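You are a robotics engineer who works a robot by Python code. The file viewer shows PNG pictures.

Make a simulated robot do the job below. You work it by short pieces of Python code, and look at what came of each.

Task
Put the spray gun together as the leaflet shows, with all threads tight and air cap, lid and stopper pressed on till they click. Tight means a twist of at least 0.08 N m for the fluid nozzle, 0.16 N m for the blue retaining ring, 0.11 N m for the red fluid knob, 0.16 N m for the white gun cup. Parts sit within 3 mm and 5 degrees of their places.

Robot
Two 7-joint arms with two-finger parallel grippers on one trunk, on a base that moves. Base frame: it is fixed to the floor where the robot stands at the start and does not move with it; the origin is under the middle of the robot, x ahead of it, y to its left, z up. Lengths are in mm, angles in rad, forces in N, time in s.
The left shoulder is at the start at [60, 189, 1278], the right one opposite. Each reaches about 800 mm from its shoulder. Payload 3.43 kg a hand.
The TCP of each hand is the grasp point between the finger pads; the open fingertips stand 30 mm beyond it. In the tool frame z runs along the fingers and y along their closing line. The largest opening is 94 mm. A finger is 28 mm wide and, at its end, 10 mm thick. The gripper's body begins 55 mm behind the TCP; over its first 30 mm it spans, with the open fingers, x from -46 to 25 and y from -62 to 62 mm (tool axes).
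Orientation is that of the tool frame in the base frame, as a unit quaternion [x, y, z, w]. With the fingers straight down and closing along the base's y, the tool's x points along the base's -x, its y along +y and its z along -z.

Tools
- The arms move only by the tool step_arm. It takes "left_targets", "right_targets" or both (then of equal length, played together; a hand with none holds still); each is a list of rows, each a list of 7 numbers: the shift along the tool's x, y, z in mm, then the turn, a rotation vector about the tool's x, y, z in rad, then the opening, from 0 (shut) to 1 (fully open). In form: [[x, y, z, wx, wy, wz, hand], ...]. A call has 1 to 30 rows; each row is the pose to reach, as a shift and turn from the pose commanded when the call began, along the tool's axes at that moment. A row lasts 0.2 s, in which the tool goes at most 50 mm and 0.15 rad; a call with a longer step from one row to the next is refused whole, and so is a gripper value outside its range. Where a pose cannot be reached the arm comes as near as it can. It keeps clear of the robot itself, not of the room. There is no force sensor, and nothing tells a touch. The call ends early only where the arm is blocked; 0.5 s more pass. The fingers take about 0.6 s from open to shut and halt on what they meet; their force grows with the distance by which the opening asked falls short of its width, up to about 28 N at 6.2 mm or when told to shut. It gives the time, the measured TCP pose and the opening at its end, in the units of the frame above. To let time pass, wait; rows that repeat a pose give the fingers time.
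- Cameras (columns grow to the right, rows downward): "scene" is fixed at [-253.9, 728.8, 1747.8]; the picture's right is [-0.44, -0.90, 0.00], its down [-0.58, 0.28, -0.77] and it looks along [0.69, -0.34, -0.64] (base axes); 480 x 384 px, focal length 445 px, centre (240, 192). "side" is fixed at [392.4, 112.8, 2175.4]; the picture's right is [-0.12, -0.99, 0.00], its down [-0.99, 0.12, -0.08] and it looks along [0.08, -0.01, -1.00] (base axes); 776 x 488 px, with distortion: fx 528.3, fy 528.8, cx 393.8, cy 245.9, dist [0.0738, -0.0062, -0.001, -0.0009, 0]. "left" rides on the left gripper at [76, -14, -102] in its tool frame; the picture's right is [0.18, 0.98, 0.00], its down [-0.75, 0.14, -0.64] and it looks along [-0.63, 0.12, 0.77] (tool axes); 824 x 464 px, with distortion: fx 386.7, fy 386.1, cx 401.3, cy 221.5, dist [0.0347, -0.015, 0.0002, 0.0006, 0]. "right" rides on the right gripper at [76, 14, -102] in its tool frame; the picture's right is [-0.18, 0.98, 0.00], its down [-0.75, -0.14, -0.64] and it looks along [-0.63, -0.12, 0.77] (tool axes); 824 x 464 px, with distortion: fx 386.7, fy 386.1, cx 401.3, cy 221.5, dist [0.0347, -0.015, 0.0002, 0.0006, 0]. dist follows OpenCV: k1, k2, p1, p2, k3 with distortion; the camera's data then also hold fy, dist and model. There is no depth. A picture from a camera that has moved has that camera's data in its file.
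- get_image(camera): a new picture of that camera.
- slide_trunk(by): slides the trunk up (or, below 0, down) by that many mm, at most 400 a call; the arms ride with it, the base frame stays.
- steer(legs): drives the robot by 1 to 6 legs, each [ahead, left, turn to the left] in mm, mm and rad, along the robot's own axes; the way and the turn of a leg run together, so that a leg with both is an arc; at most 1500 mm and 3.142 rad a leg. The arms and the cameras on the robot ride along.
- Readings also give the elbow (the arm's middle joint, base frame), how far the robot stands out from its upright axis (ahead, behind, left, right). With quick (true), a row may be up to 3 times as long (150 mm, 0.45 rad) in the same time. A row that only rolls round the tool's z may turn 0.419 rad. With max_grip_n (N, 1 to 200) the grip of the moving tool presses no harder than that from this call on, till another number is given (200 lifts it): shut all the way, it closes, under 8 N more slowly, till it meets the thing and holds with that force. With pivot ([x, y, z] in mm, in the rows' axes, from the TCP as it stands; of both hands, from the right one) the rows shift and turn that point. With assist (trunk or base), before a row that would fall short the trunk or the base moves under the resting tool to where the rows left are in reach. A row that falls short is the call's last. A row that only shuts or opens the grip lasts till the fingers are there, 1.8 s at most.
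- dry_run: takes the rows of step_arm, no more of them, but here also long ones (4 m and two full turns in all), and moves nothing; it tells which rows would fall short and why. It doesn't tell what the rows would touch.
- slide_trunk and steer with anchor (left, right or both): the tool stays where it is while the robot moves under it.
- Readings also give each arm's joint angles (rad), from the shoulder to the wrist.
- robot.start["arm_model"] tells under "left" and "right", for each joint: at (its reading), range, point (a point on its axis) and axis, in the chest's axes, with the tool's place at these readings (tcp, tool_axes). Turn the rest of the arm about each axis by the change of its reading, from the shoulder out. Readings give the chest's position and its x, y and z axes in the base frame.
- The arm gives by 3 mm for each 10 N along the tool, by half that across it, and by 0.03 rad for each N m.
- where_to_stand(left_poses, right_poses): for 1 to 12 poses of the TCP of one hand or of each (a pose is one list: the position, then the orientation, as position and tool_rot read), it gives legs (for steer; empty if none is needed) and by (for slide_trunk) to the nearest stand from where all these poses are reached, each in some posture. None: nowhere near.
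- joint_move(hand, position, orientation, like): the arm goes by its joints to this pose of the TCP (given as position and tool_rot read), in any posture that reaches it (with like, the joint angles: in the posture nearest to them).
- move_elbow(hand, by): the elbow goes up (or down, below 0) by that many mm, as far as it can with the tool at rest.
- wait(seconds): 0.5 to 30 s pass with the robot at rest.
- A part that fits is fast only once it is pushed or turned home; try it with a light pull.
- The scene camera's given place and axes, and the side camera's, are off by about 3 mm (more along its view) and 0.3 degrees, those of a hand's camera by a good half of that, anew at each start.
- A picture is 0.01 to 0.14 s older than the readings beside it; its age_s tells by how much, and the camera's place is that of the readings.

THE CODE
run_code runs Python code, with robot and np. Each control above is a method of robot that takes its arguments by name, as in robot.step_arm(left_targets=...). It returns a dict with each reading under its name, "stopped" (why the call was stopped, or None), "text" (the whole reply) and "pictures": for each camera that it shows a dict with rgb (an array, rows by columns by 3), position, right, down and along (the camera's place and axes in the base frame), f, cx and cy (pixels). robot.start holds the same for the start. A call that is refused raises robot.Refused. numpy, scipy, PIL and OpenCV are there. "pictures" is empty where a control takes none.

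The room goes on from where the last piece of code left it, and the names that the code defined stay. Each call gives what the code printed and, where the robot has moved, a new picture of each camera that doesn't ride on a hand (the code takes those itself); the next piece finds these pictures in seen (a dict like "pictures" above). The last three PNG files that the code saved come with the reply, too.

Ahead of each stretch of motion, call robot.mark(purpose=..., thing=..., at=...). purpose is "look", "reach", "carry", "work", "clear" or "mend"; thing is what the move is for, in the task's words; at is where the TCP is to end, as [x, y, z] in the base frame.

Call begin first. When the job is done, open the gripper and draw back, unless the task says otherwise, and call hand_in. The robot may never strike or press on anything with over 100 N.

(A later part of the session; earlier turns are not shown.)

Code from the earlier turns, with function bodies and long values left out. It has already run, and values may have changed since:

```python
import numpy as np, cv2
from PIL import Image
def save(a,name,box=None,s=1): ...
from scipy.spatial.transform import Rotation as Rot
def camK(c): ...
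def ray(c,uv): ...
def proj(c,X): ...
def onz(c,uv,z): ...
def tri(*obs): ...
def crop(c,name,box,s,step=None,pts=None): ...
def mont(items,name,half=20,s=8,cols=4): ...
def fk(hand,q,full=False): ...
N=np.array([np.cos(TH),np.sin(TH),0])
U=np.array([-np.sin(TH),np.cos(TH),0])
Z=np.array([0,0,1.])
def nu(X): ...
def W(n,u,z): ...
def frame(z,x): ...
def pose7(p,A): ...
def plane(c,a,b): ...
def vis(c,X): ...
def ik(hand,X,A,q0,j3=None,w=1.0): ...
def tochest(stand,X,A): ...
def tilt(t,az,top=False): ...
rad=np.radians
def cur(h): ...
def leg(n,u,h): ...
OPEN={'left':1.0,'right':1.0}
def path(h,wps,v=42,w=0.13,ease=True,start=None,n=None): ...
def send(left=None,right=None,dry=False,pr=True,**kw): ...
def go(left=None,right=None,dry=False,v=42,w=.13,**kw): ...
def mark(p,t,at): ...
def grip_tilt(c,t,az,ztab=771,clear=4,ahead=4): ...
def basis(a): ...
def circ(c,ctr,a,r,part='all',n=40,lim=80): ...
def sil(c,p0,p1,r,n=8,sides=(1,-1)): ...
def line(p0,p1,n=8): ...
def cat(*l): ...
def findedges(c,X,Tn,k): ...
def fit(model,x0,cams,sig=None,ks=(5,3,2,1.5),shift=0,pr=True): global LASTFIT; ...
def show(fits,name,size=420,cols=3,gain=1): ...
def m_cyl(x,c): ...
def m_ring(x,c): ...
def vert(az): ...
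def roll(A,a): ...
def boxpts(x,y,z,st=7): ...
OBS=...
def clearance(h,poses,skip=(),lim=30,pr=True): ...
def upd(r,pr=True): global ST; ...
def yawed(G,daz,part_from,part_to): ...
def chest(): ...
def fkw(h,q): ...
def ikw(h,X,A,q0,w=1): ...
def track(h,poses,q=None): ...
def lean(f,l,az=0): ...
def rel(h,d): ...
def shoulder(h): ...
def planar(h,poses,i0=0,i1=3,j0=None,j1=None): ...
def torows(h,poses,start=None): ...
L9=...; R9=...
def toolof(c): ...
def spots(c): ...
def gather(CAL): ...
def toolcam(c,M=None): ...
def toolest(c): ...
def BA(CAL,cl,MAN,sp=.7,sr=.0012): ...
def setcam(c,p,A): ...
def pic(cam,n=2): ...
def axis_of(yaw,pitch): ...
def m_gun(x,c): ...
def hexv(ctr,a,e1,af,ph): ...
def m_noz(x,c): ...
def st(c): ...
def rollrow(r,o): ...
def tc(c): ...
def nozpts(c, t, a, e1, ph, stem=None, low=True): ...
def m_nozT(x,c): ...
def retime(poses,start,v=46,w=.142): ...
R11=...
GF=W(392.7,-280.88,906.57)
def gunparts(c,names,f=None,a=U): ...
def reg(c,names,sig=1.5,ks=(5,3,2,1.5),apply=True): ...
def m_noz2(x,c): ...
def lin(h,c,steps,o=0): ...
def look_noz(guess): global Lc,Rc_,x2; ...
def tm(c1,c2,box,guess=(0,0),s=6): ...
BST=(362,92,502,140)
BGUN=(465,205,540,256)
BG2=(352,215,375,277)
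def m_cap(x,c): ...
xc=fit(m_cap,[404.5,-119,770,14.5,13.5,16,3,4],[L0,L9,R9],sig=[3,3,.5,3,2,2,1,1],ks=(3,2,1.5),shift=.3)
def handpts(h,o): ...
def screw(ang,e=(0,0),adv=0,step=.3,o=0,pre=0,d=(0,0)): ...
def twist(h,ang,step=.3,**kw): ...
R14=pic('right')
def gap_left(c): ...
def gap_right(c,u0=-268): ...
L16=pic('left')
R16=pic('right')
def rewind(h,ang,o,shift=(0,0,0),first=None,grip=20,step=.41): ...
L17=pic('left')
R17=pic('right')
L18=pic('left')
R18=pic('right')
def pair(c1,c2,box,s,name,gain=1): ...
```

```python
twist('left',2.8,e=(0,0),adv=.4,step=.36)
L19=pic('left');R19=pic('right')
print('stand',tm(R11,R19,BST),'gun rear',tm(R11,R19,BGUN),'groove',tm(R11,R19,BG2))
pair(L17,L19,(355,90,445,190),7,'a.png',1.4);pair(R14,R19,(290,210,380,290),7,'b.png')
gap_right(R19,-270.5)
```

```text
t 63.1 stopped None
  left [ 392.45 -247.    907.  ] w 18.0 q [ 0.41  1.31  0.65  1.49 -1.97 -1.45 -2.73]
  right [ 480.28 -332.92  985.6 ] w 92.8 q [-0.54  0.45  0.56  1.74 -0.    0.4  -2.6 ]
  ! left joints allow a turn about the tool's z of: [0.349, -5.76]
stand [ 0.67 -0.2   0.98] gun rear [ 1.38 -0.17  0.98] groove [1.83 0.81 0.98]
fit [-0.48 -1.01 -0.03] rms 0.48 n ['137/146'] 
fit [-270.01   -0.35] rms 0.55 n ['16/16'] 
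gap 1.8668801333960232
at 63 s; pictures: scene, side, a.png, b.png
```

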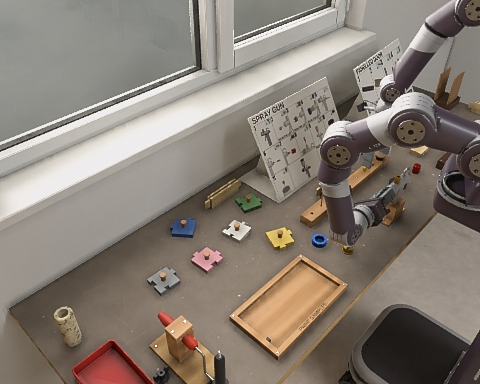

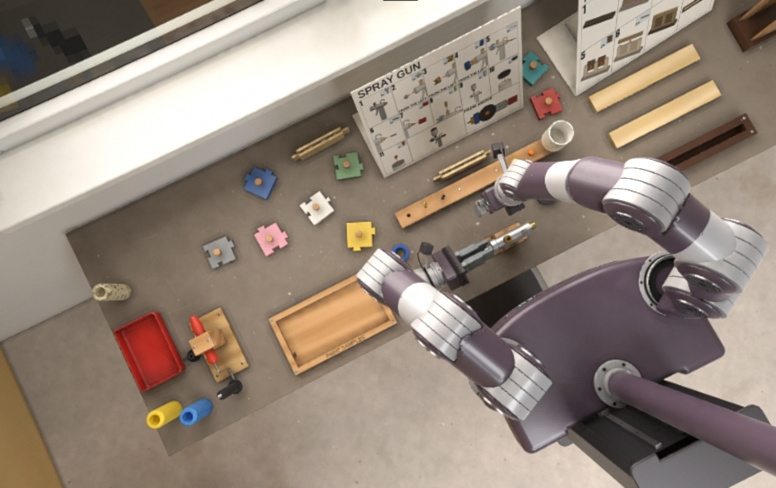

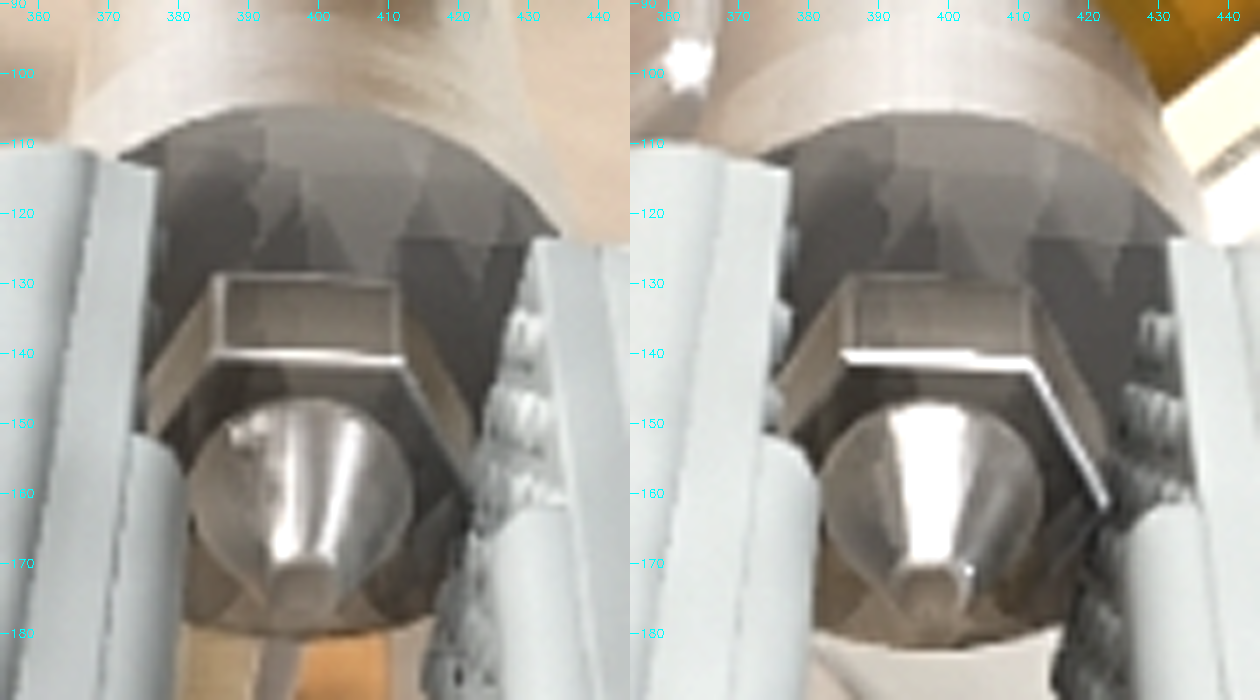

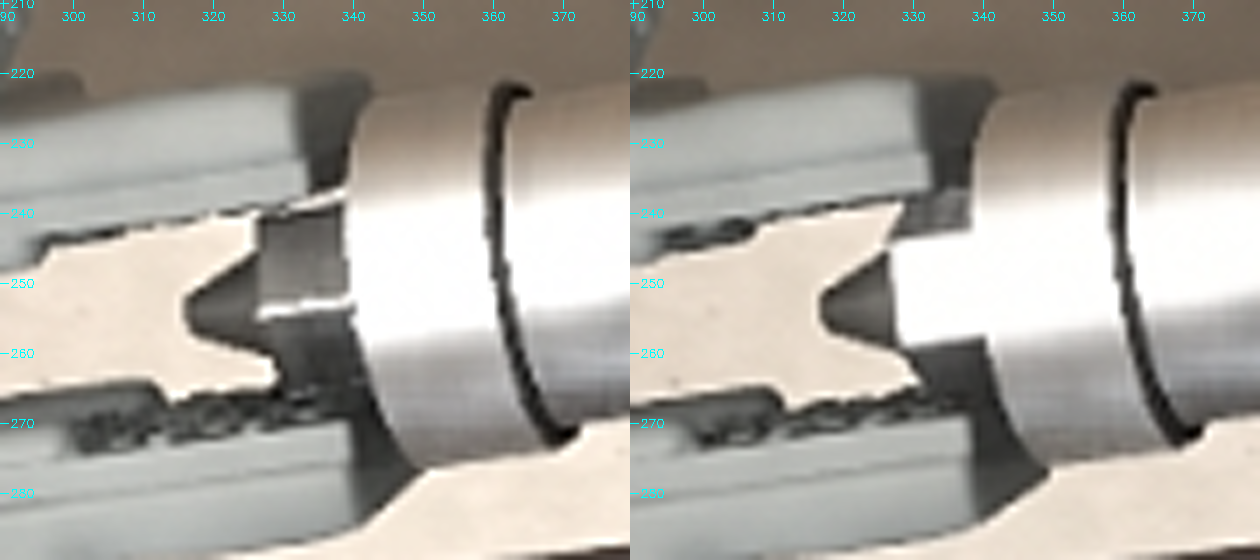

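```python
rewind('left',-5.65,.34)
L20=pic('left')
twist('left',5.7,e=(0,0),adv=.9,step=.39)
L21=pic('left');R21=pic('right')
print('stand',tm(R11,R21,BST),'gun rear',tm(R11,R21,BGUN),'groove',tm(R11,R21,BG2))
pair(L20,L21,(355,90,445,190),7,'a.png',1.4);pair(R19,R21,(290,210,380,290),7,'b.png')
gap_right(R21,-271)
```

```text
t 67.8 stopped None
  left [ 392.03 -247.28  907.3 ] w 18.0 q [ 0.41  1.54  0.21  1.78 -1.96 -1.42  2.84]
  right [ 480.25 -333.01  985.6 ] w 92.8 q [-0.54  0.45  0.56  1.74 -0.    0.4  -2.6 ]
  ! left joints allow a turn about the tool's z of: [5.934, -0.175]
t 71.4 stopped None
  left [ 391.63 -248.94  906.3 ] w 18.0 q [ 0.41  1.2   0.89  1.29 -1.97 -1.48 -2.73]
  right [ 480.06 -332.94  985.7 ] w 92.8 q [-0.54  0.45  0.56  1.74 -0.    0.4  -2.6 ]
  ! left joints allow a turn about the tool's z of: [0.175, -5.76]
stand [ 0.64 -0.49  0.97] gun rear [0.58 0.85 0.97] groove [0.95 0.92 0.99]
fit [-0.87 -0.35  0.08] rms 0.42 n ['139/146'] 
fit [-271.2     0.16] rms 0.49 n ['14/16'] 
gap 0.6846201279321917
at 71 s; pictures: scene, side, a.png, b.png
```

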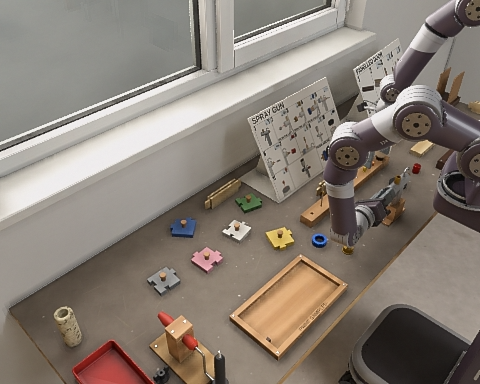

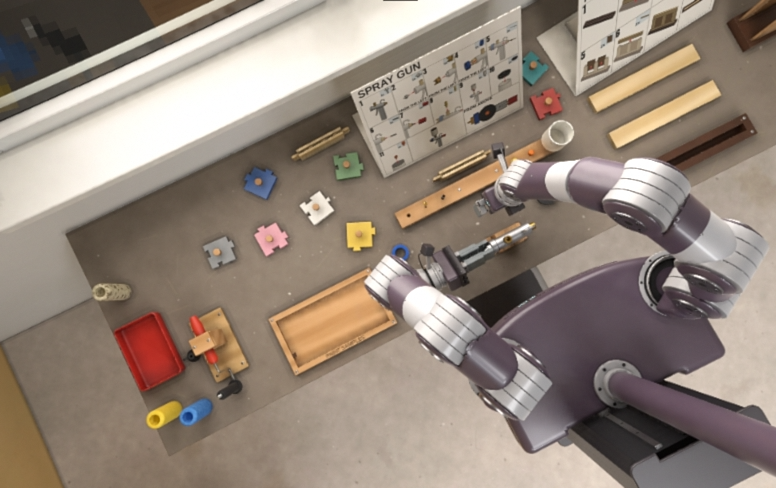

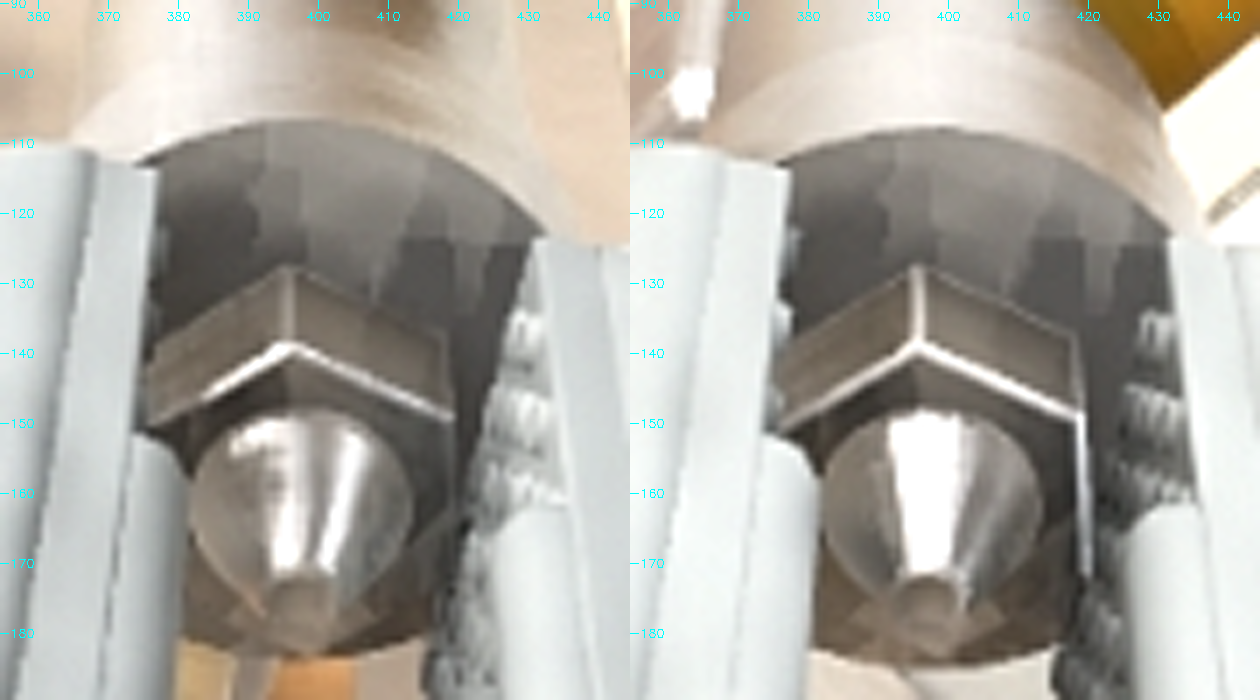

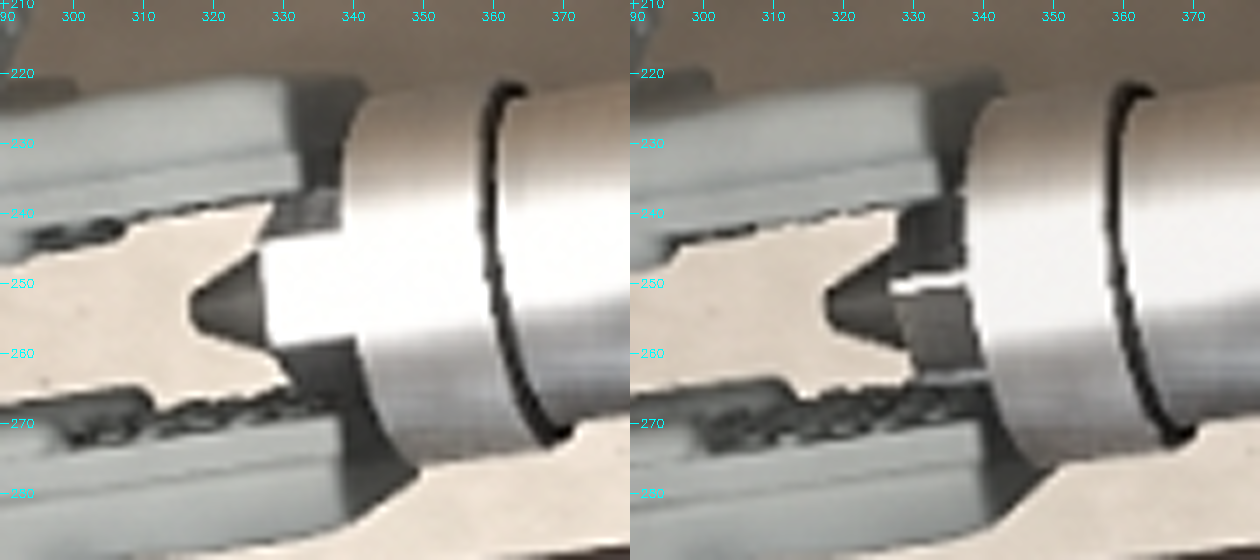

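```python
rewind('left',-5.65,.34,shift=(0,0,-.7))
L22=pic('left')
twist('left',2.8,e=(0,0),adv=.45,step=.35)
L23=pic('left');R23=pic('right')
print('stand',tm(R11,R23,BST),'gun rear',tm(R11,R23,BGUN),'groove',tm(R11,R23,BG2))
pair(L22,L23,(355,90,445,190),7,'a.png',1.4);pair(R21,R23,(290,210,380,290),7,'b.png')
```

```text
t 76.0 stopped None
  left [ 391.66 -247.99  907.1 ] w 18.0 q [ 0.41  1.49  0.3   1.72 -1.96 -1.42  2.81]
  right [ 480.28 -333.23  985.6 ] w 92.8 q [-0.54  0.45  0.56  1.74 -0.    0.4  -2.6 ]
  ! left joints allow a turn about the tool's z of: [5.934, -0.175]
t 78.2 stopped None
  left [ 391.24 -248.26  907.  ] w 18.1 q [ 0.41  1.37  0.55  1.56 -1.96 -1.45  0.05]
  right [ 480.22 -333.11  985.6 ] w 92.8 q [-0.54  0.46  0.55  1.74 -0.    0.39 -2.6 ]
  ! left joints allow a turn about the tool's z of: [3.142, -2.967]
stand [ 0.39 -0.26  0.98] gun rear [0.04 1.82 0.97] groove [0.36 0.85 0.97]
at 78 s; pictures: scene, side, a.png, b.png
```

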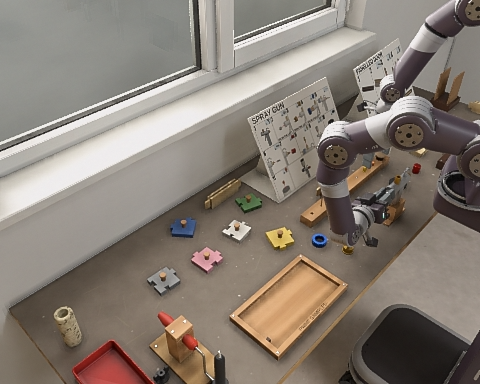

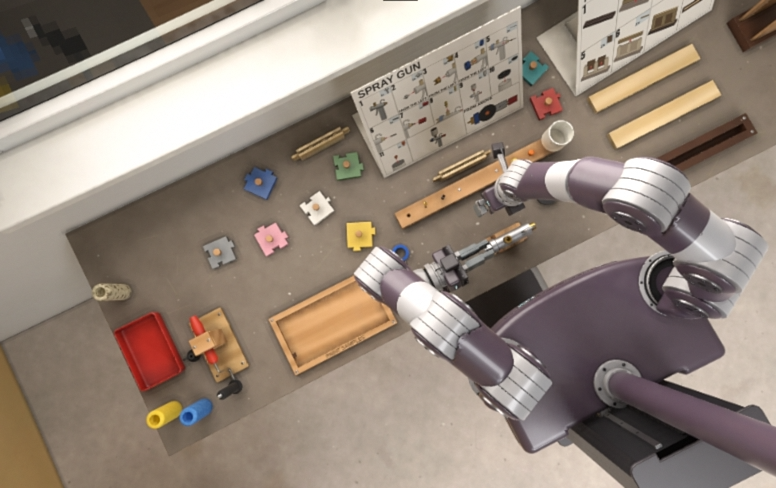

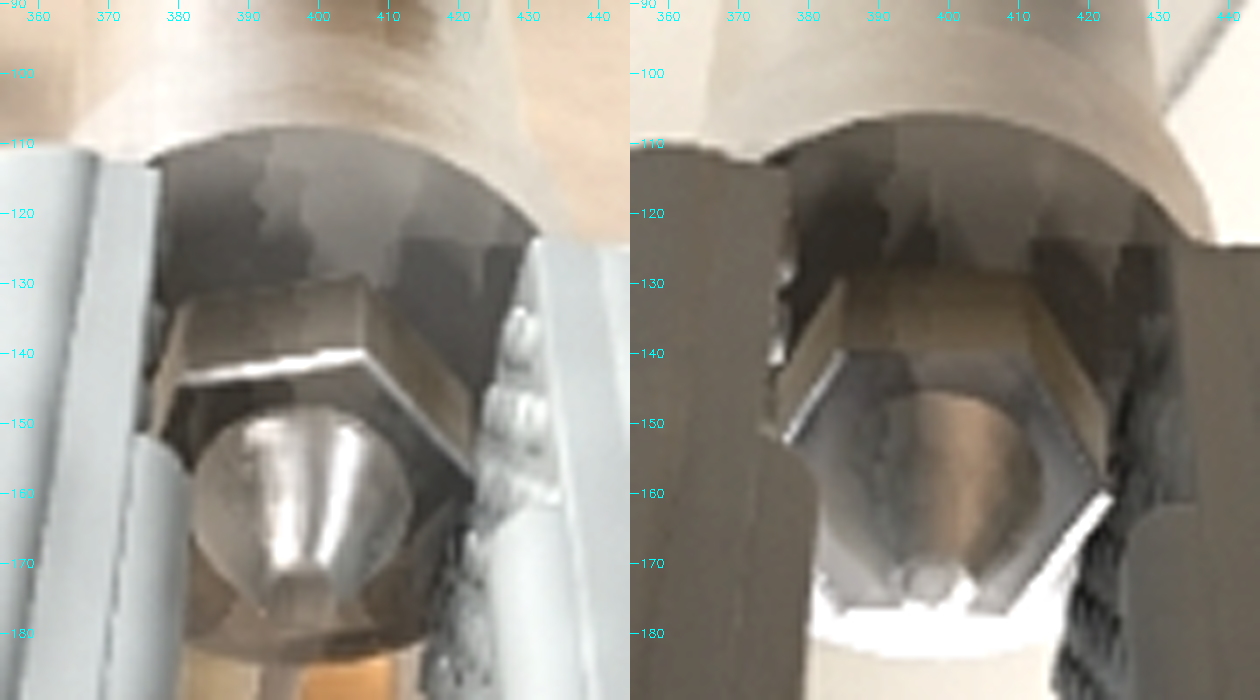

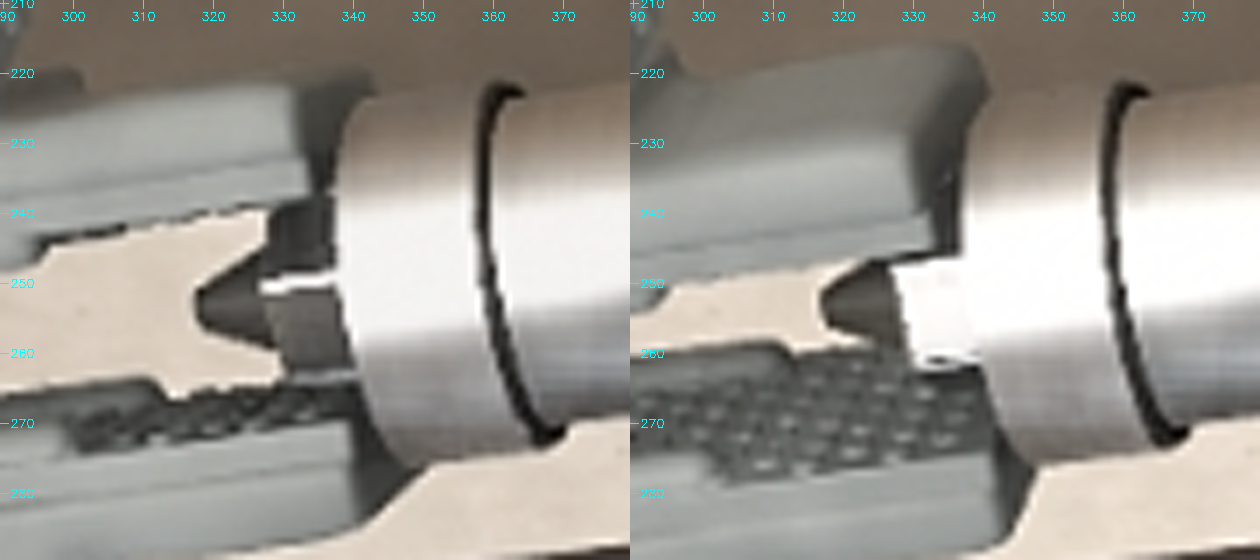

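```python
send(left=[[0,0,0,0,0,0,0]]+screw(.5,step=.13),max_grip_n=28)
L24=pic('left');R24=pic('right')
print('stand',tm(R11,R24,BST),'gun rear',tm(R11,R24,BGUN),'groove',tm(R11,R24,BG2))
pair(L23,L24,(355,90,445,190),7,'a.png',1.4);pair(R23,R24,(290,210,380,290),7,'b.png')
```

```text
t 79.8 stopped None
  left [ 392.11 -248.8   906.9 ] w 17.5 q [ 0.41  1.33  0.61  1.51 -1.97 -1.45 -0.44]
  right [ 480.22 -333.11  985.7 ] w 92.8 q [-0.54  0.46  0.55  1.74 -0.    0.39 -2.6 ]
  ! left joints allow a turn about the tool's z of: [2.618, -3.491]
stand [ 0.41 -0.28  0.97] gun rear [0.18 1.27 0.97] groove [0.63 1.27 0.97]
at 80 s; pictures: scene, side, a.png, b.png
```

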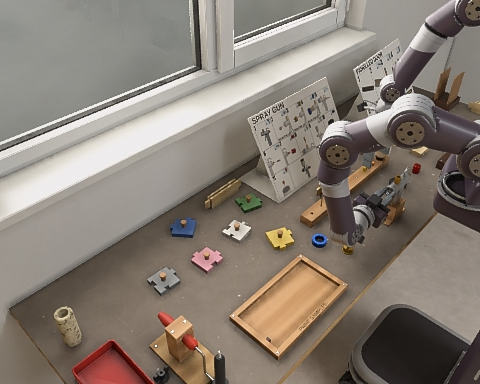

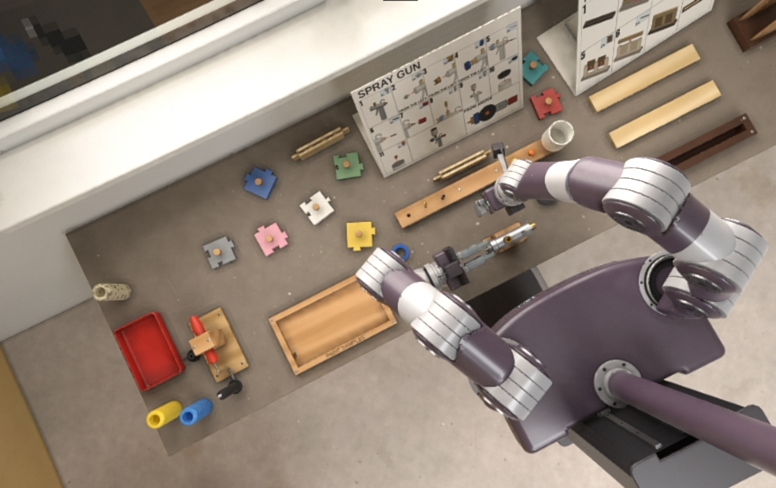

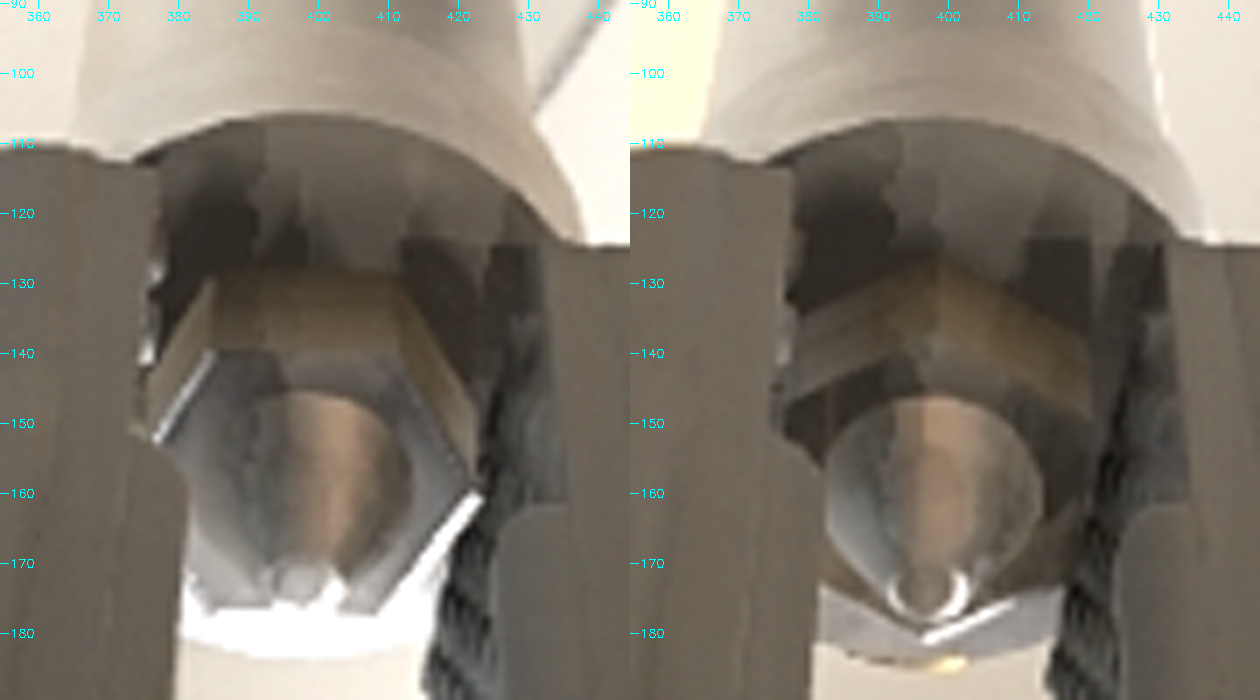

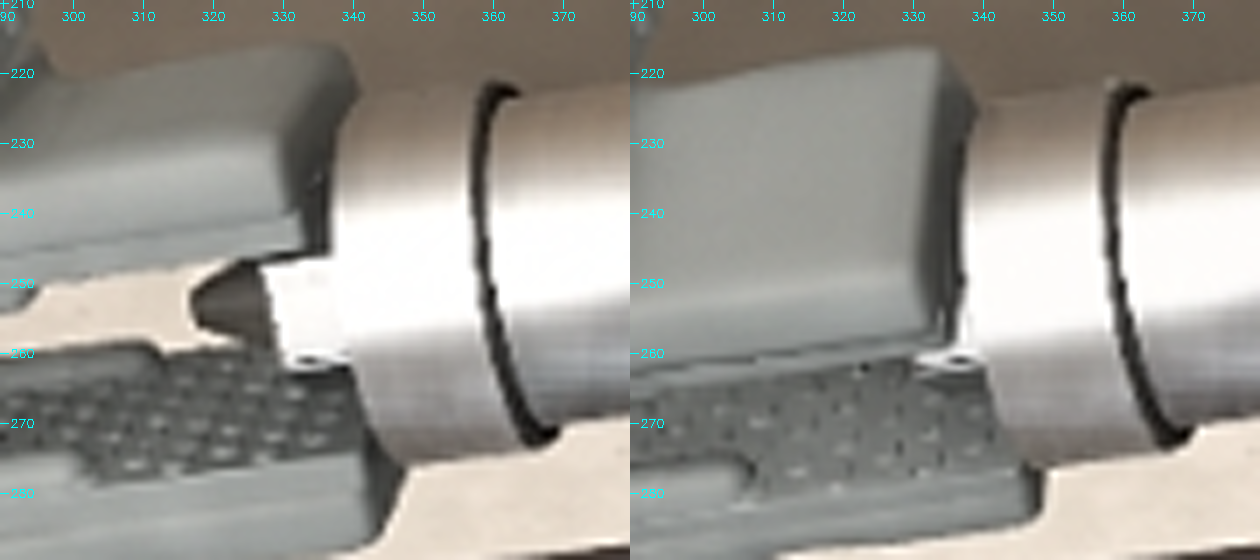

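```python
hA,eA=tri((L9,(731.5,23.5)),(R9,(180.3,173.5)));hB,eB=tri((L9,(738.7,58.8)),(R9,(163.8,182.2)));print(nu(hA),eA,nu(hB),eB)
d=nu(hB-hA);print('horn line deg',np.degrees(np.arctan2(d[1],d[0])),'mid',nu((hA+hB)/2))
def horn(t,a,e1,sg,H):
    # returns base and top rectangles of one horn; t cap face centre, a pointing out of the face
    e2=np.cross(a,e1);r0,r1,r2,r3,hw,hh=H
    B=[t+sg*e1*r+e2*s*hw for r,s in((r0,-1),(r0,1),(r1,1),(r1,-1))];Tp=[t+a*hh+sg*e1*r+e2*s*hw for r,s in((r2,-1),(r2,1),(r3,1),(r3,-1))]
    return B,Tp
def m_horn(x,c):
    t=W(x[0],x[1],787.55);e1=N*np.cos(x[2])+U*np.sin(x[2]);l=[]
    for sg in(1,-1):
        B,Tp=horn(t,Z,e1,sg,[6.5,13.5,x[3],x[4],x[5],x[6]]);l+=[line(Tp[k],Tp[(k+1)%4],4 if k%2==0 else 2) for k in range(4)]
    l+=[circ(c,t,Z,14.36,(-140,-40),n=16),circ(c,t,Z,14.36,(40,140),n=16)]
    return cat(*l)
xh=fit(m_horn,[405.15,-117.5,np.arctan2(d[1],d[0]),9.5,13,3.5,hA[2]-787.55],[L9,R9],sig=[1,1,.2,1,1,1,1],ks=(2,1.5,1),shift=.3);print(np.degrees(xh[2]))
show(LASTFIT,'a.png',600)
```

```text
[ 408.89 -127.85  799.35] [0.1, 0.1] [ 403.47 -109.54  800.22] [0.1, 0.1]
horn line deg 106.47130380388887 mid [ 406.18 -118.69  799.79]
fit [ 405.28 -117.56    1.88    7.95   12.07    3.13   10.84] rms 0.31 n ['37/40', '39/40'] [[-0.1, -0.1, 0.0], [0.1, 0.1, 0.0]]
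107.6974304453266
at 80 s; pictures: a.png
```

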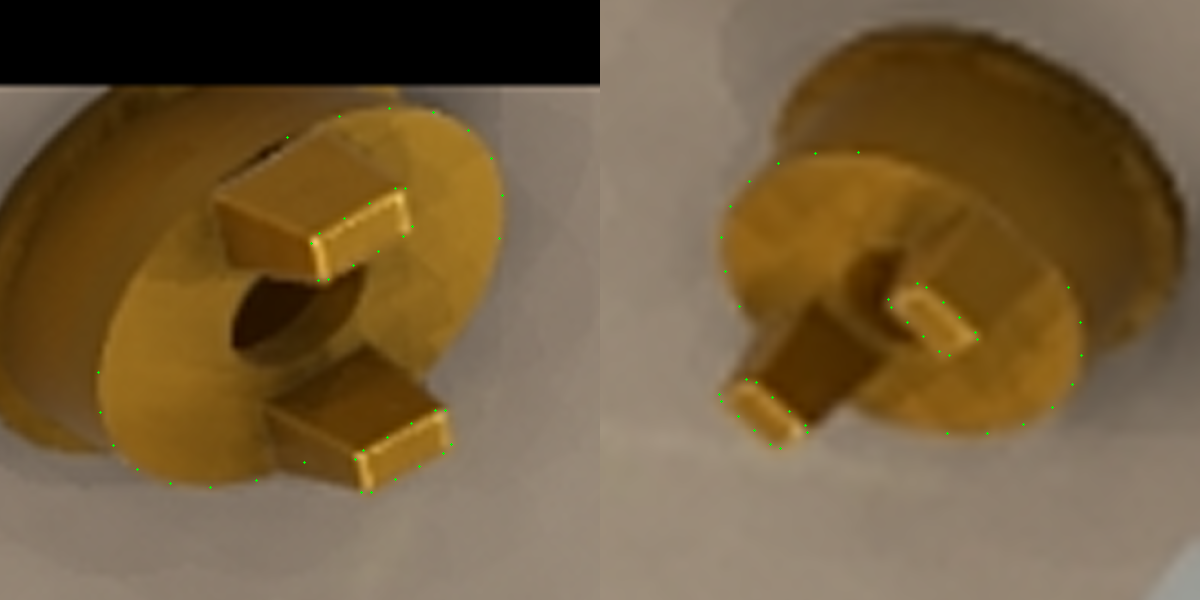

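```python
OBS['nozzle']=('b',(383,402),(-281,-262),916)
mark('clear','fluid nozzle',GF+U*60)
p,A=st(L24);AC=vert(rad(107.3-180));pC=W(405.25,-117.5,804.7)
OPEN['left']=.5
pl=path('left',[(p+U*28,A,.5,25),(W(400,-150,900),frame(-U-Z*1.6,U-Z+N*-.1),.52),(pC+Z*50,AC,.52)],v=40,w=.135,start=st(L24))
clearance('left',pl,skip=('gun',));print(track('left',pl)[-1])
rows=[[0,0,0,0,0,0,.5]]+torows('left',pl,st(L24))
r=send(left=rows,dry=True)
if 'every row' in r['text']:
    mark('reach','air cap',pC)
    send(left=rows)
    L25=pic('left');R25=pic('right',3)
    xh2=fit(m_horn,xh,[L25],sig=[3,3,.1,1,1,1,1],ks=(4,2,1.5));print(np.degrees(xh2[2]));ff=LASTFIT
    xc2=fit(m_cap,xc,[L25],sig=[3,3,1,.3,.1,.1,.1,.1],ks=(4,2,1.5));show(ff+LASTFIT,'a.png',600)
    crop(R25,'b.png',(290,200,400,300),8)
```

```text
left 15 clear {('nozzle', 'fingers'): (11.8, 0), ('cap', 'cam'): (8.6, 0), ('cap', 'fingers'): (27.7, 14)}
[ 0.09  0.28  1.39  1.47 -0.99  0.   -0.37  0.  ]
16 rows: every row is in reach
t 83.7 stopped None
  left [ 405.31 -118.22  853.1 ] w 48.5 q [ 0.09  0.28  1.4   1.47 -0.84 -0.   -0.52]
  right [ 480.02 -333.35  985.7 ] w 92.8 q [-0.54  0.46  0.55  1.74 -0.    0.4  -2.6 ]
  ! left joints allow a turn about the tool's z of: [4.363, -6.283]
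fit [ 404.44 -116.44    1.91    8.15   11.66    2.74   10.98] rms 0.38 n ['39/40'] 
109.48357676385712
fit [ 404.43 -116.43  769.94   17.75   14.39   16.63    3.      4.61] rms 0.37 n ['54/56']
at 84 s; pictures: scene, side, a.png, b.png
```

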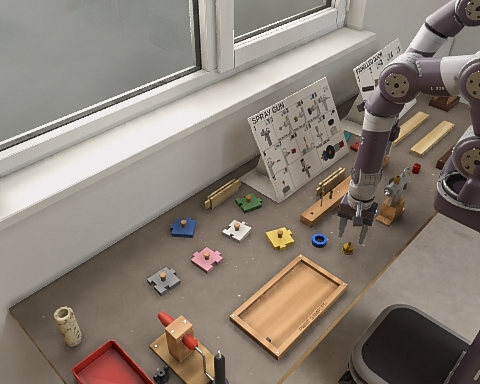

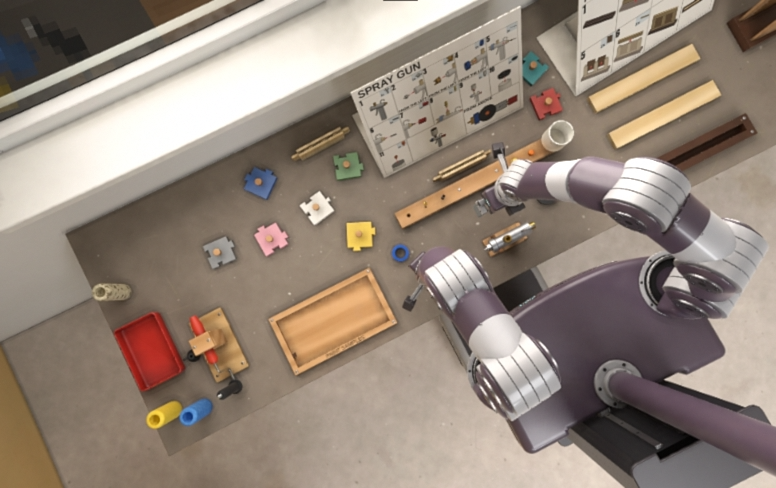

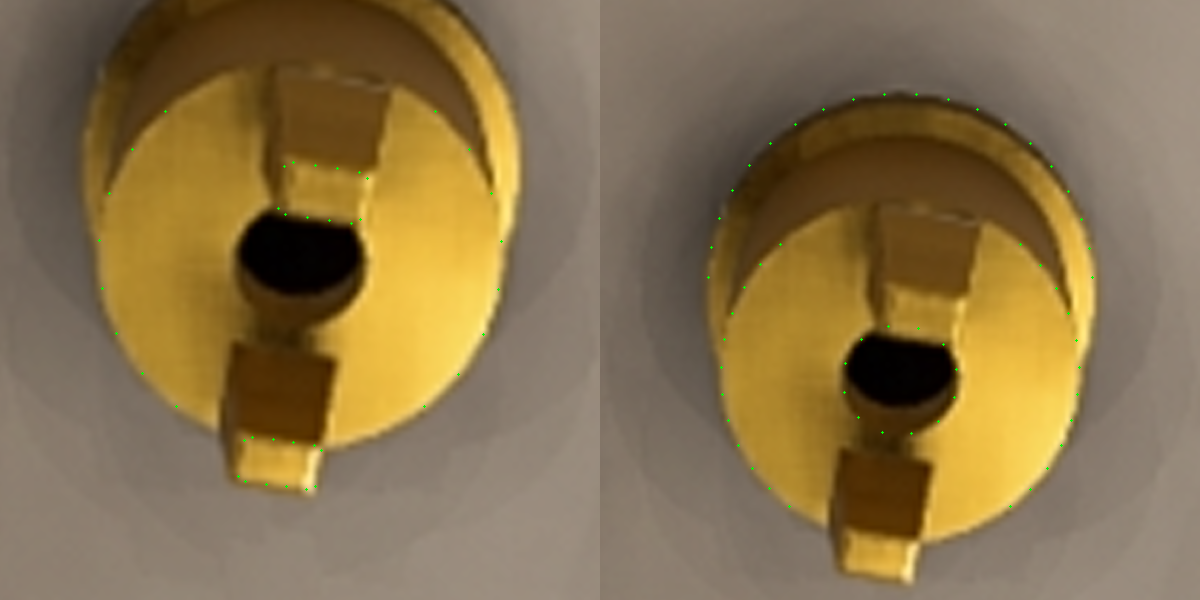

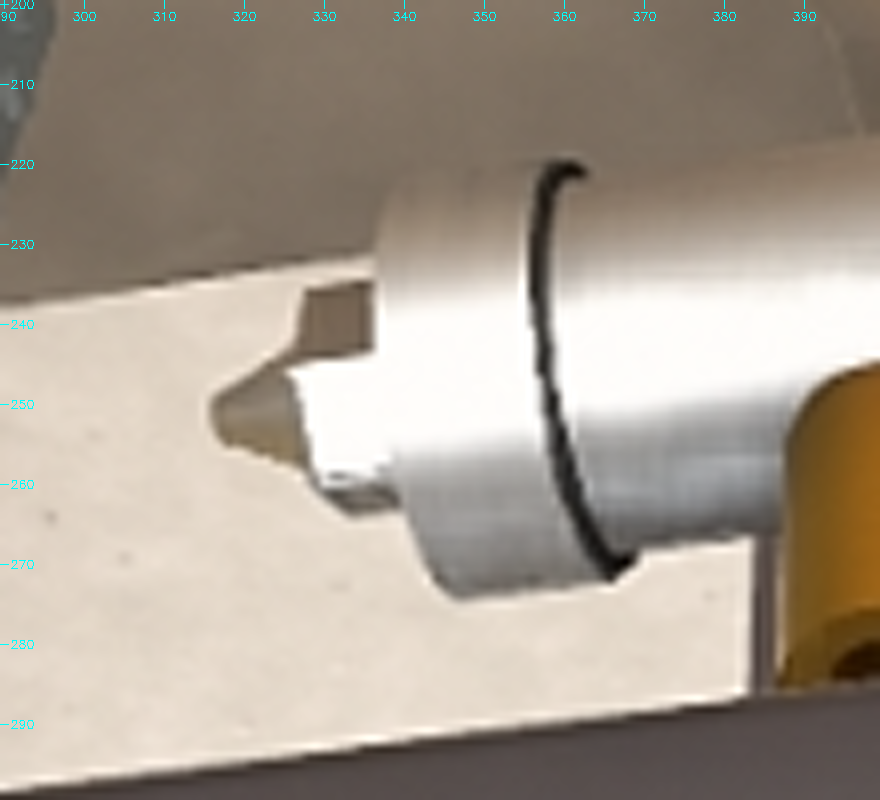

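```python
pC=W(xc2[0],xc2[1],804.5);AC=vert(rad(109-180))
pl=path('left',[(pC+Z*14,AC,.48),(pC,AC,.46,14)],v=26,start=st(L25))
rows=torows('left',pl,st(L25));rows.append(rollrow(rows[-1],0))
r=send(left=rows,dry=True)
if 'every row' in r['text']:
    send(left=rows,max_grip_n=28)
    L26=pic('left');print(nu(L26['tp']));crop(L26,'l.png',(320,70,480,220),6)
```

```text
5 rows: every row is in reach
t 85.6 stopped None
  left [ 406.15 -117.68  803.7 ] w 28.3 q [ 0.09  0.44  1.51  1.19 -0.82  0.   -0.52]
  right [ 480.24 -333.33  985.6 ] w 92.8 q [-0.54  0.46  0.55  1.74 -0.    0.4  -2.6 ]
  ! left joints allow a turn about the tool's z of: [4.538, -6.283]
[ 405.29 -116.76  804.75]
at 86 s; pictures: scene, side, l.png
```

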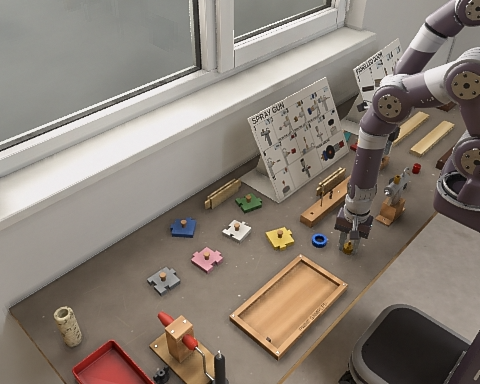

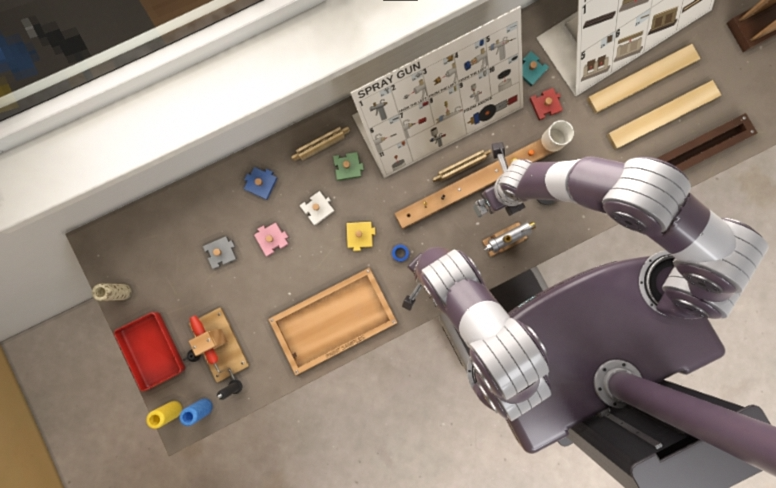

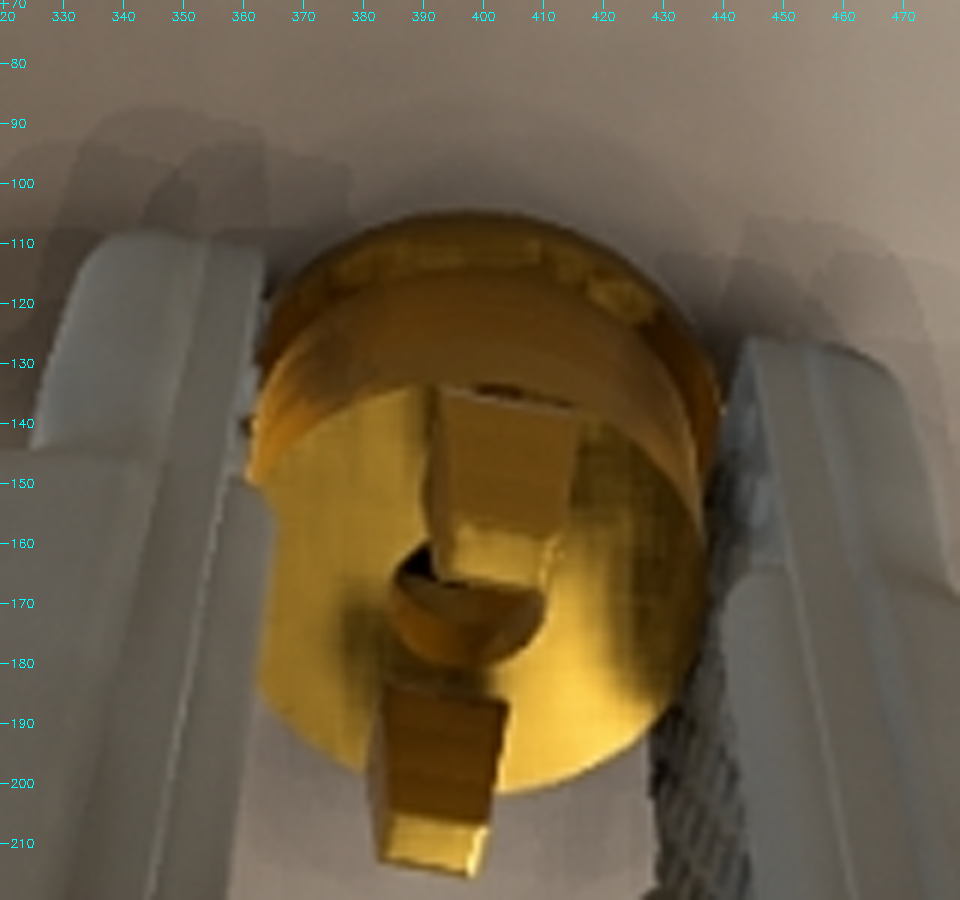

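```python
def cappts(c,t,a,e1):
    # t: centre of the cap's front face; a: axis toward the gun
    l=[]
    for sg in(1,-1):
        B,Tp=horn(t,-a,e1,sg,[6.5,13.5,8.1,11.7,2.8,10.95]);l+=[line(Tp[k],Tp[(k+1)%4],4 if k%2==0 else 2) for k in range(4)]
    l+=[circ(c,t,a,14.38,(-55,-20),n=12),circ(c,t,a,14.38,(20,55),n=12),circ(c,t,a,14.38,(125,160),n=12),circ(c,t,a,14.38,(-160,-125),n=12),circ(c,t+a*17.74,a,16.64,'near',lim=55,n=30)]
    return l
def m_capT(x,c):
    a=np.array([x[3],x[4],1]);a/=np.linalg.norm(a);e1=np.array([np.cos(x[5]),np.sin(x[5]),0]);e1-=a*(a@e1);e1/=np.linalg.norm(e1)
    return cat(*cappts(c,np.array(x[:3]),a,e1))
xct=fit(m_capT,[0,0,17,0,0,0],[tc(L26)],sig=[3,.3,1,.01,.01,.1],ks=(4,2,1.5));show(LASTFIT,'a.png',600);print(np.degrees(xct[5]))
OBS.pop('cap',None)
AB=roll(frame(-U,-Z),-xct[5])
p,A=st(L26);pre=GF+U*(xct[2]+17.74+25)-AB[:,:2]@xct[:2]
for az in (-42,-60,-90):
    dirv=N*np.cos(rad(az))+U*np.sin(rad(az));A1=Rot.from_rotvec(np.cross(-Z,dirv)*.25).as_matrix()@A
    pl=path('left',[(p+Z*25,A,0),(p+Z*65-U*10,A1),(pre+U*22+Z*3,AB),(pre,AB)],v=40,w=.135,start=st(L26))
    clearance('left',pl)
    r=send(left=torows('left',pl,st(L26)),dry=True)
    if 'every row' in r['text']: break
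```

```text
fit [ 0.19 -0.1  16.21  0.    0.01 -0.03] rms 0.43 n ['56/63'] 
-1.5544551406515084
left 15 clear {('table', 'fingers'): (21.8, 0), ('nozzle', 'fingers'): (10.1, 14), ('gun', 'fingers'): (29.1, 14)}
15 rows: every row is in reach
at 86 s; pictures: scene, side, a.png
```

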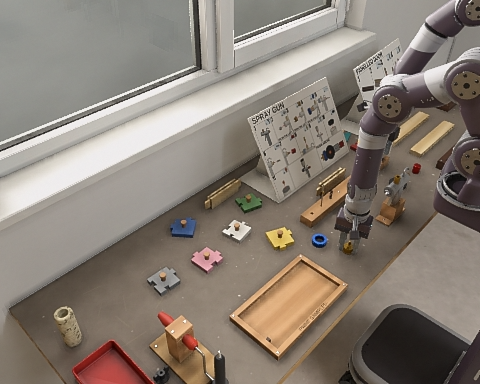

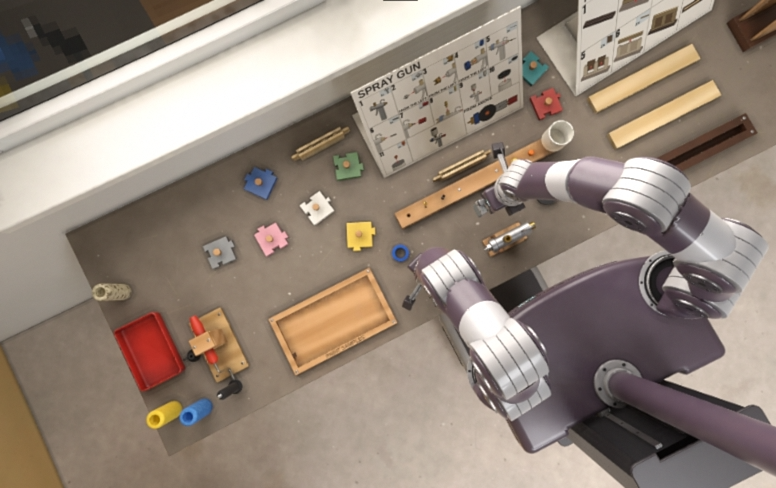

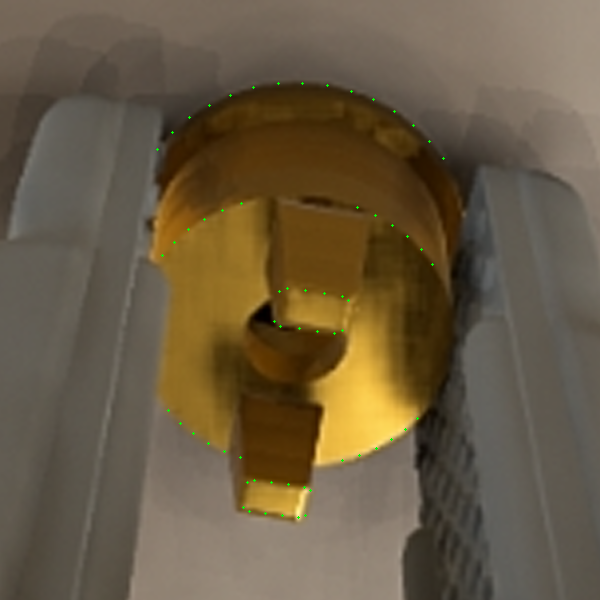

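```python
t_=tc(L26);a_=onz(t_,(394.2,184.7),16.2);b_=onz(t_,(404,136),16.2);print(a_,b_,np.degrees(np.arctan2(*(b_-a_)[1::-1])))
a_=onz(t_,(391.7,211),5.3);b_=onz(t_,(402.6,162.3),5.3);print(a_,b_,np.degrees(np.arctan2(*(b_-a_)[1::-1])))
mark('carry','air cap',GF+U*34)
send(left=torows('left',pl,st(L26)))
L27=pic('left',3);R27=pic('right',3);print(nu(L27['tp']-GF),Rot.from_matrix(AB.T@L27['tA']).as_rotvec()*1000)
crop(L27,'a.png',(310,10,490,230),5);crop(R27,'b.png',(250,190,400,310),7)
```

```text
[-6.34 -0.1  16.2 ] [13.78 -0.25 16.2 ] -0.43146462414057096
[-10.16  -0.17   5.3 ] [10.18 -0.07  5.3 ] 0.28211762514672456
t 89.1 stopped None
  left [ 392.81 -221.99  905.5 ] w 28.3 q [ 0.51  1.22  0.84  1.28 -2.07 -1.48 -0.21]
  right [ 480.12 -333.07  985.7 ] w 92.8 q [-0.54  0.46  0.55  1.74 -0.    0.39 -2.6 ]
  ! left joints allow a turn about the tool's z of: [2.967, -3.316]
[-0.28 58.68 -0.24] [ 0.49 -3.59  3.49]
at 89 s; pictures: scene, side, a.png, b.png
```

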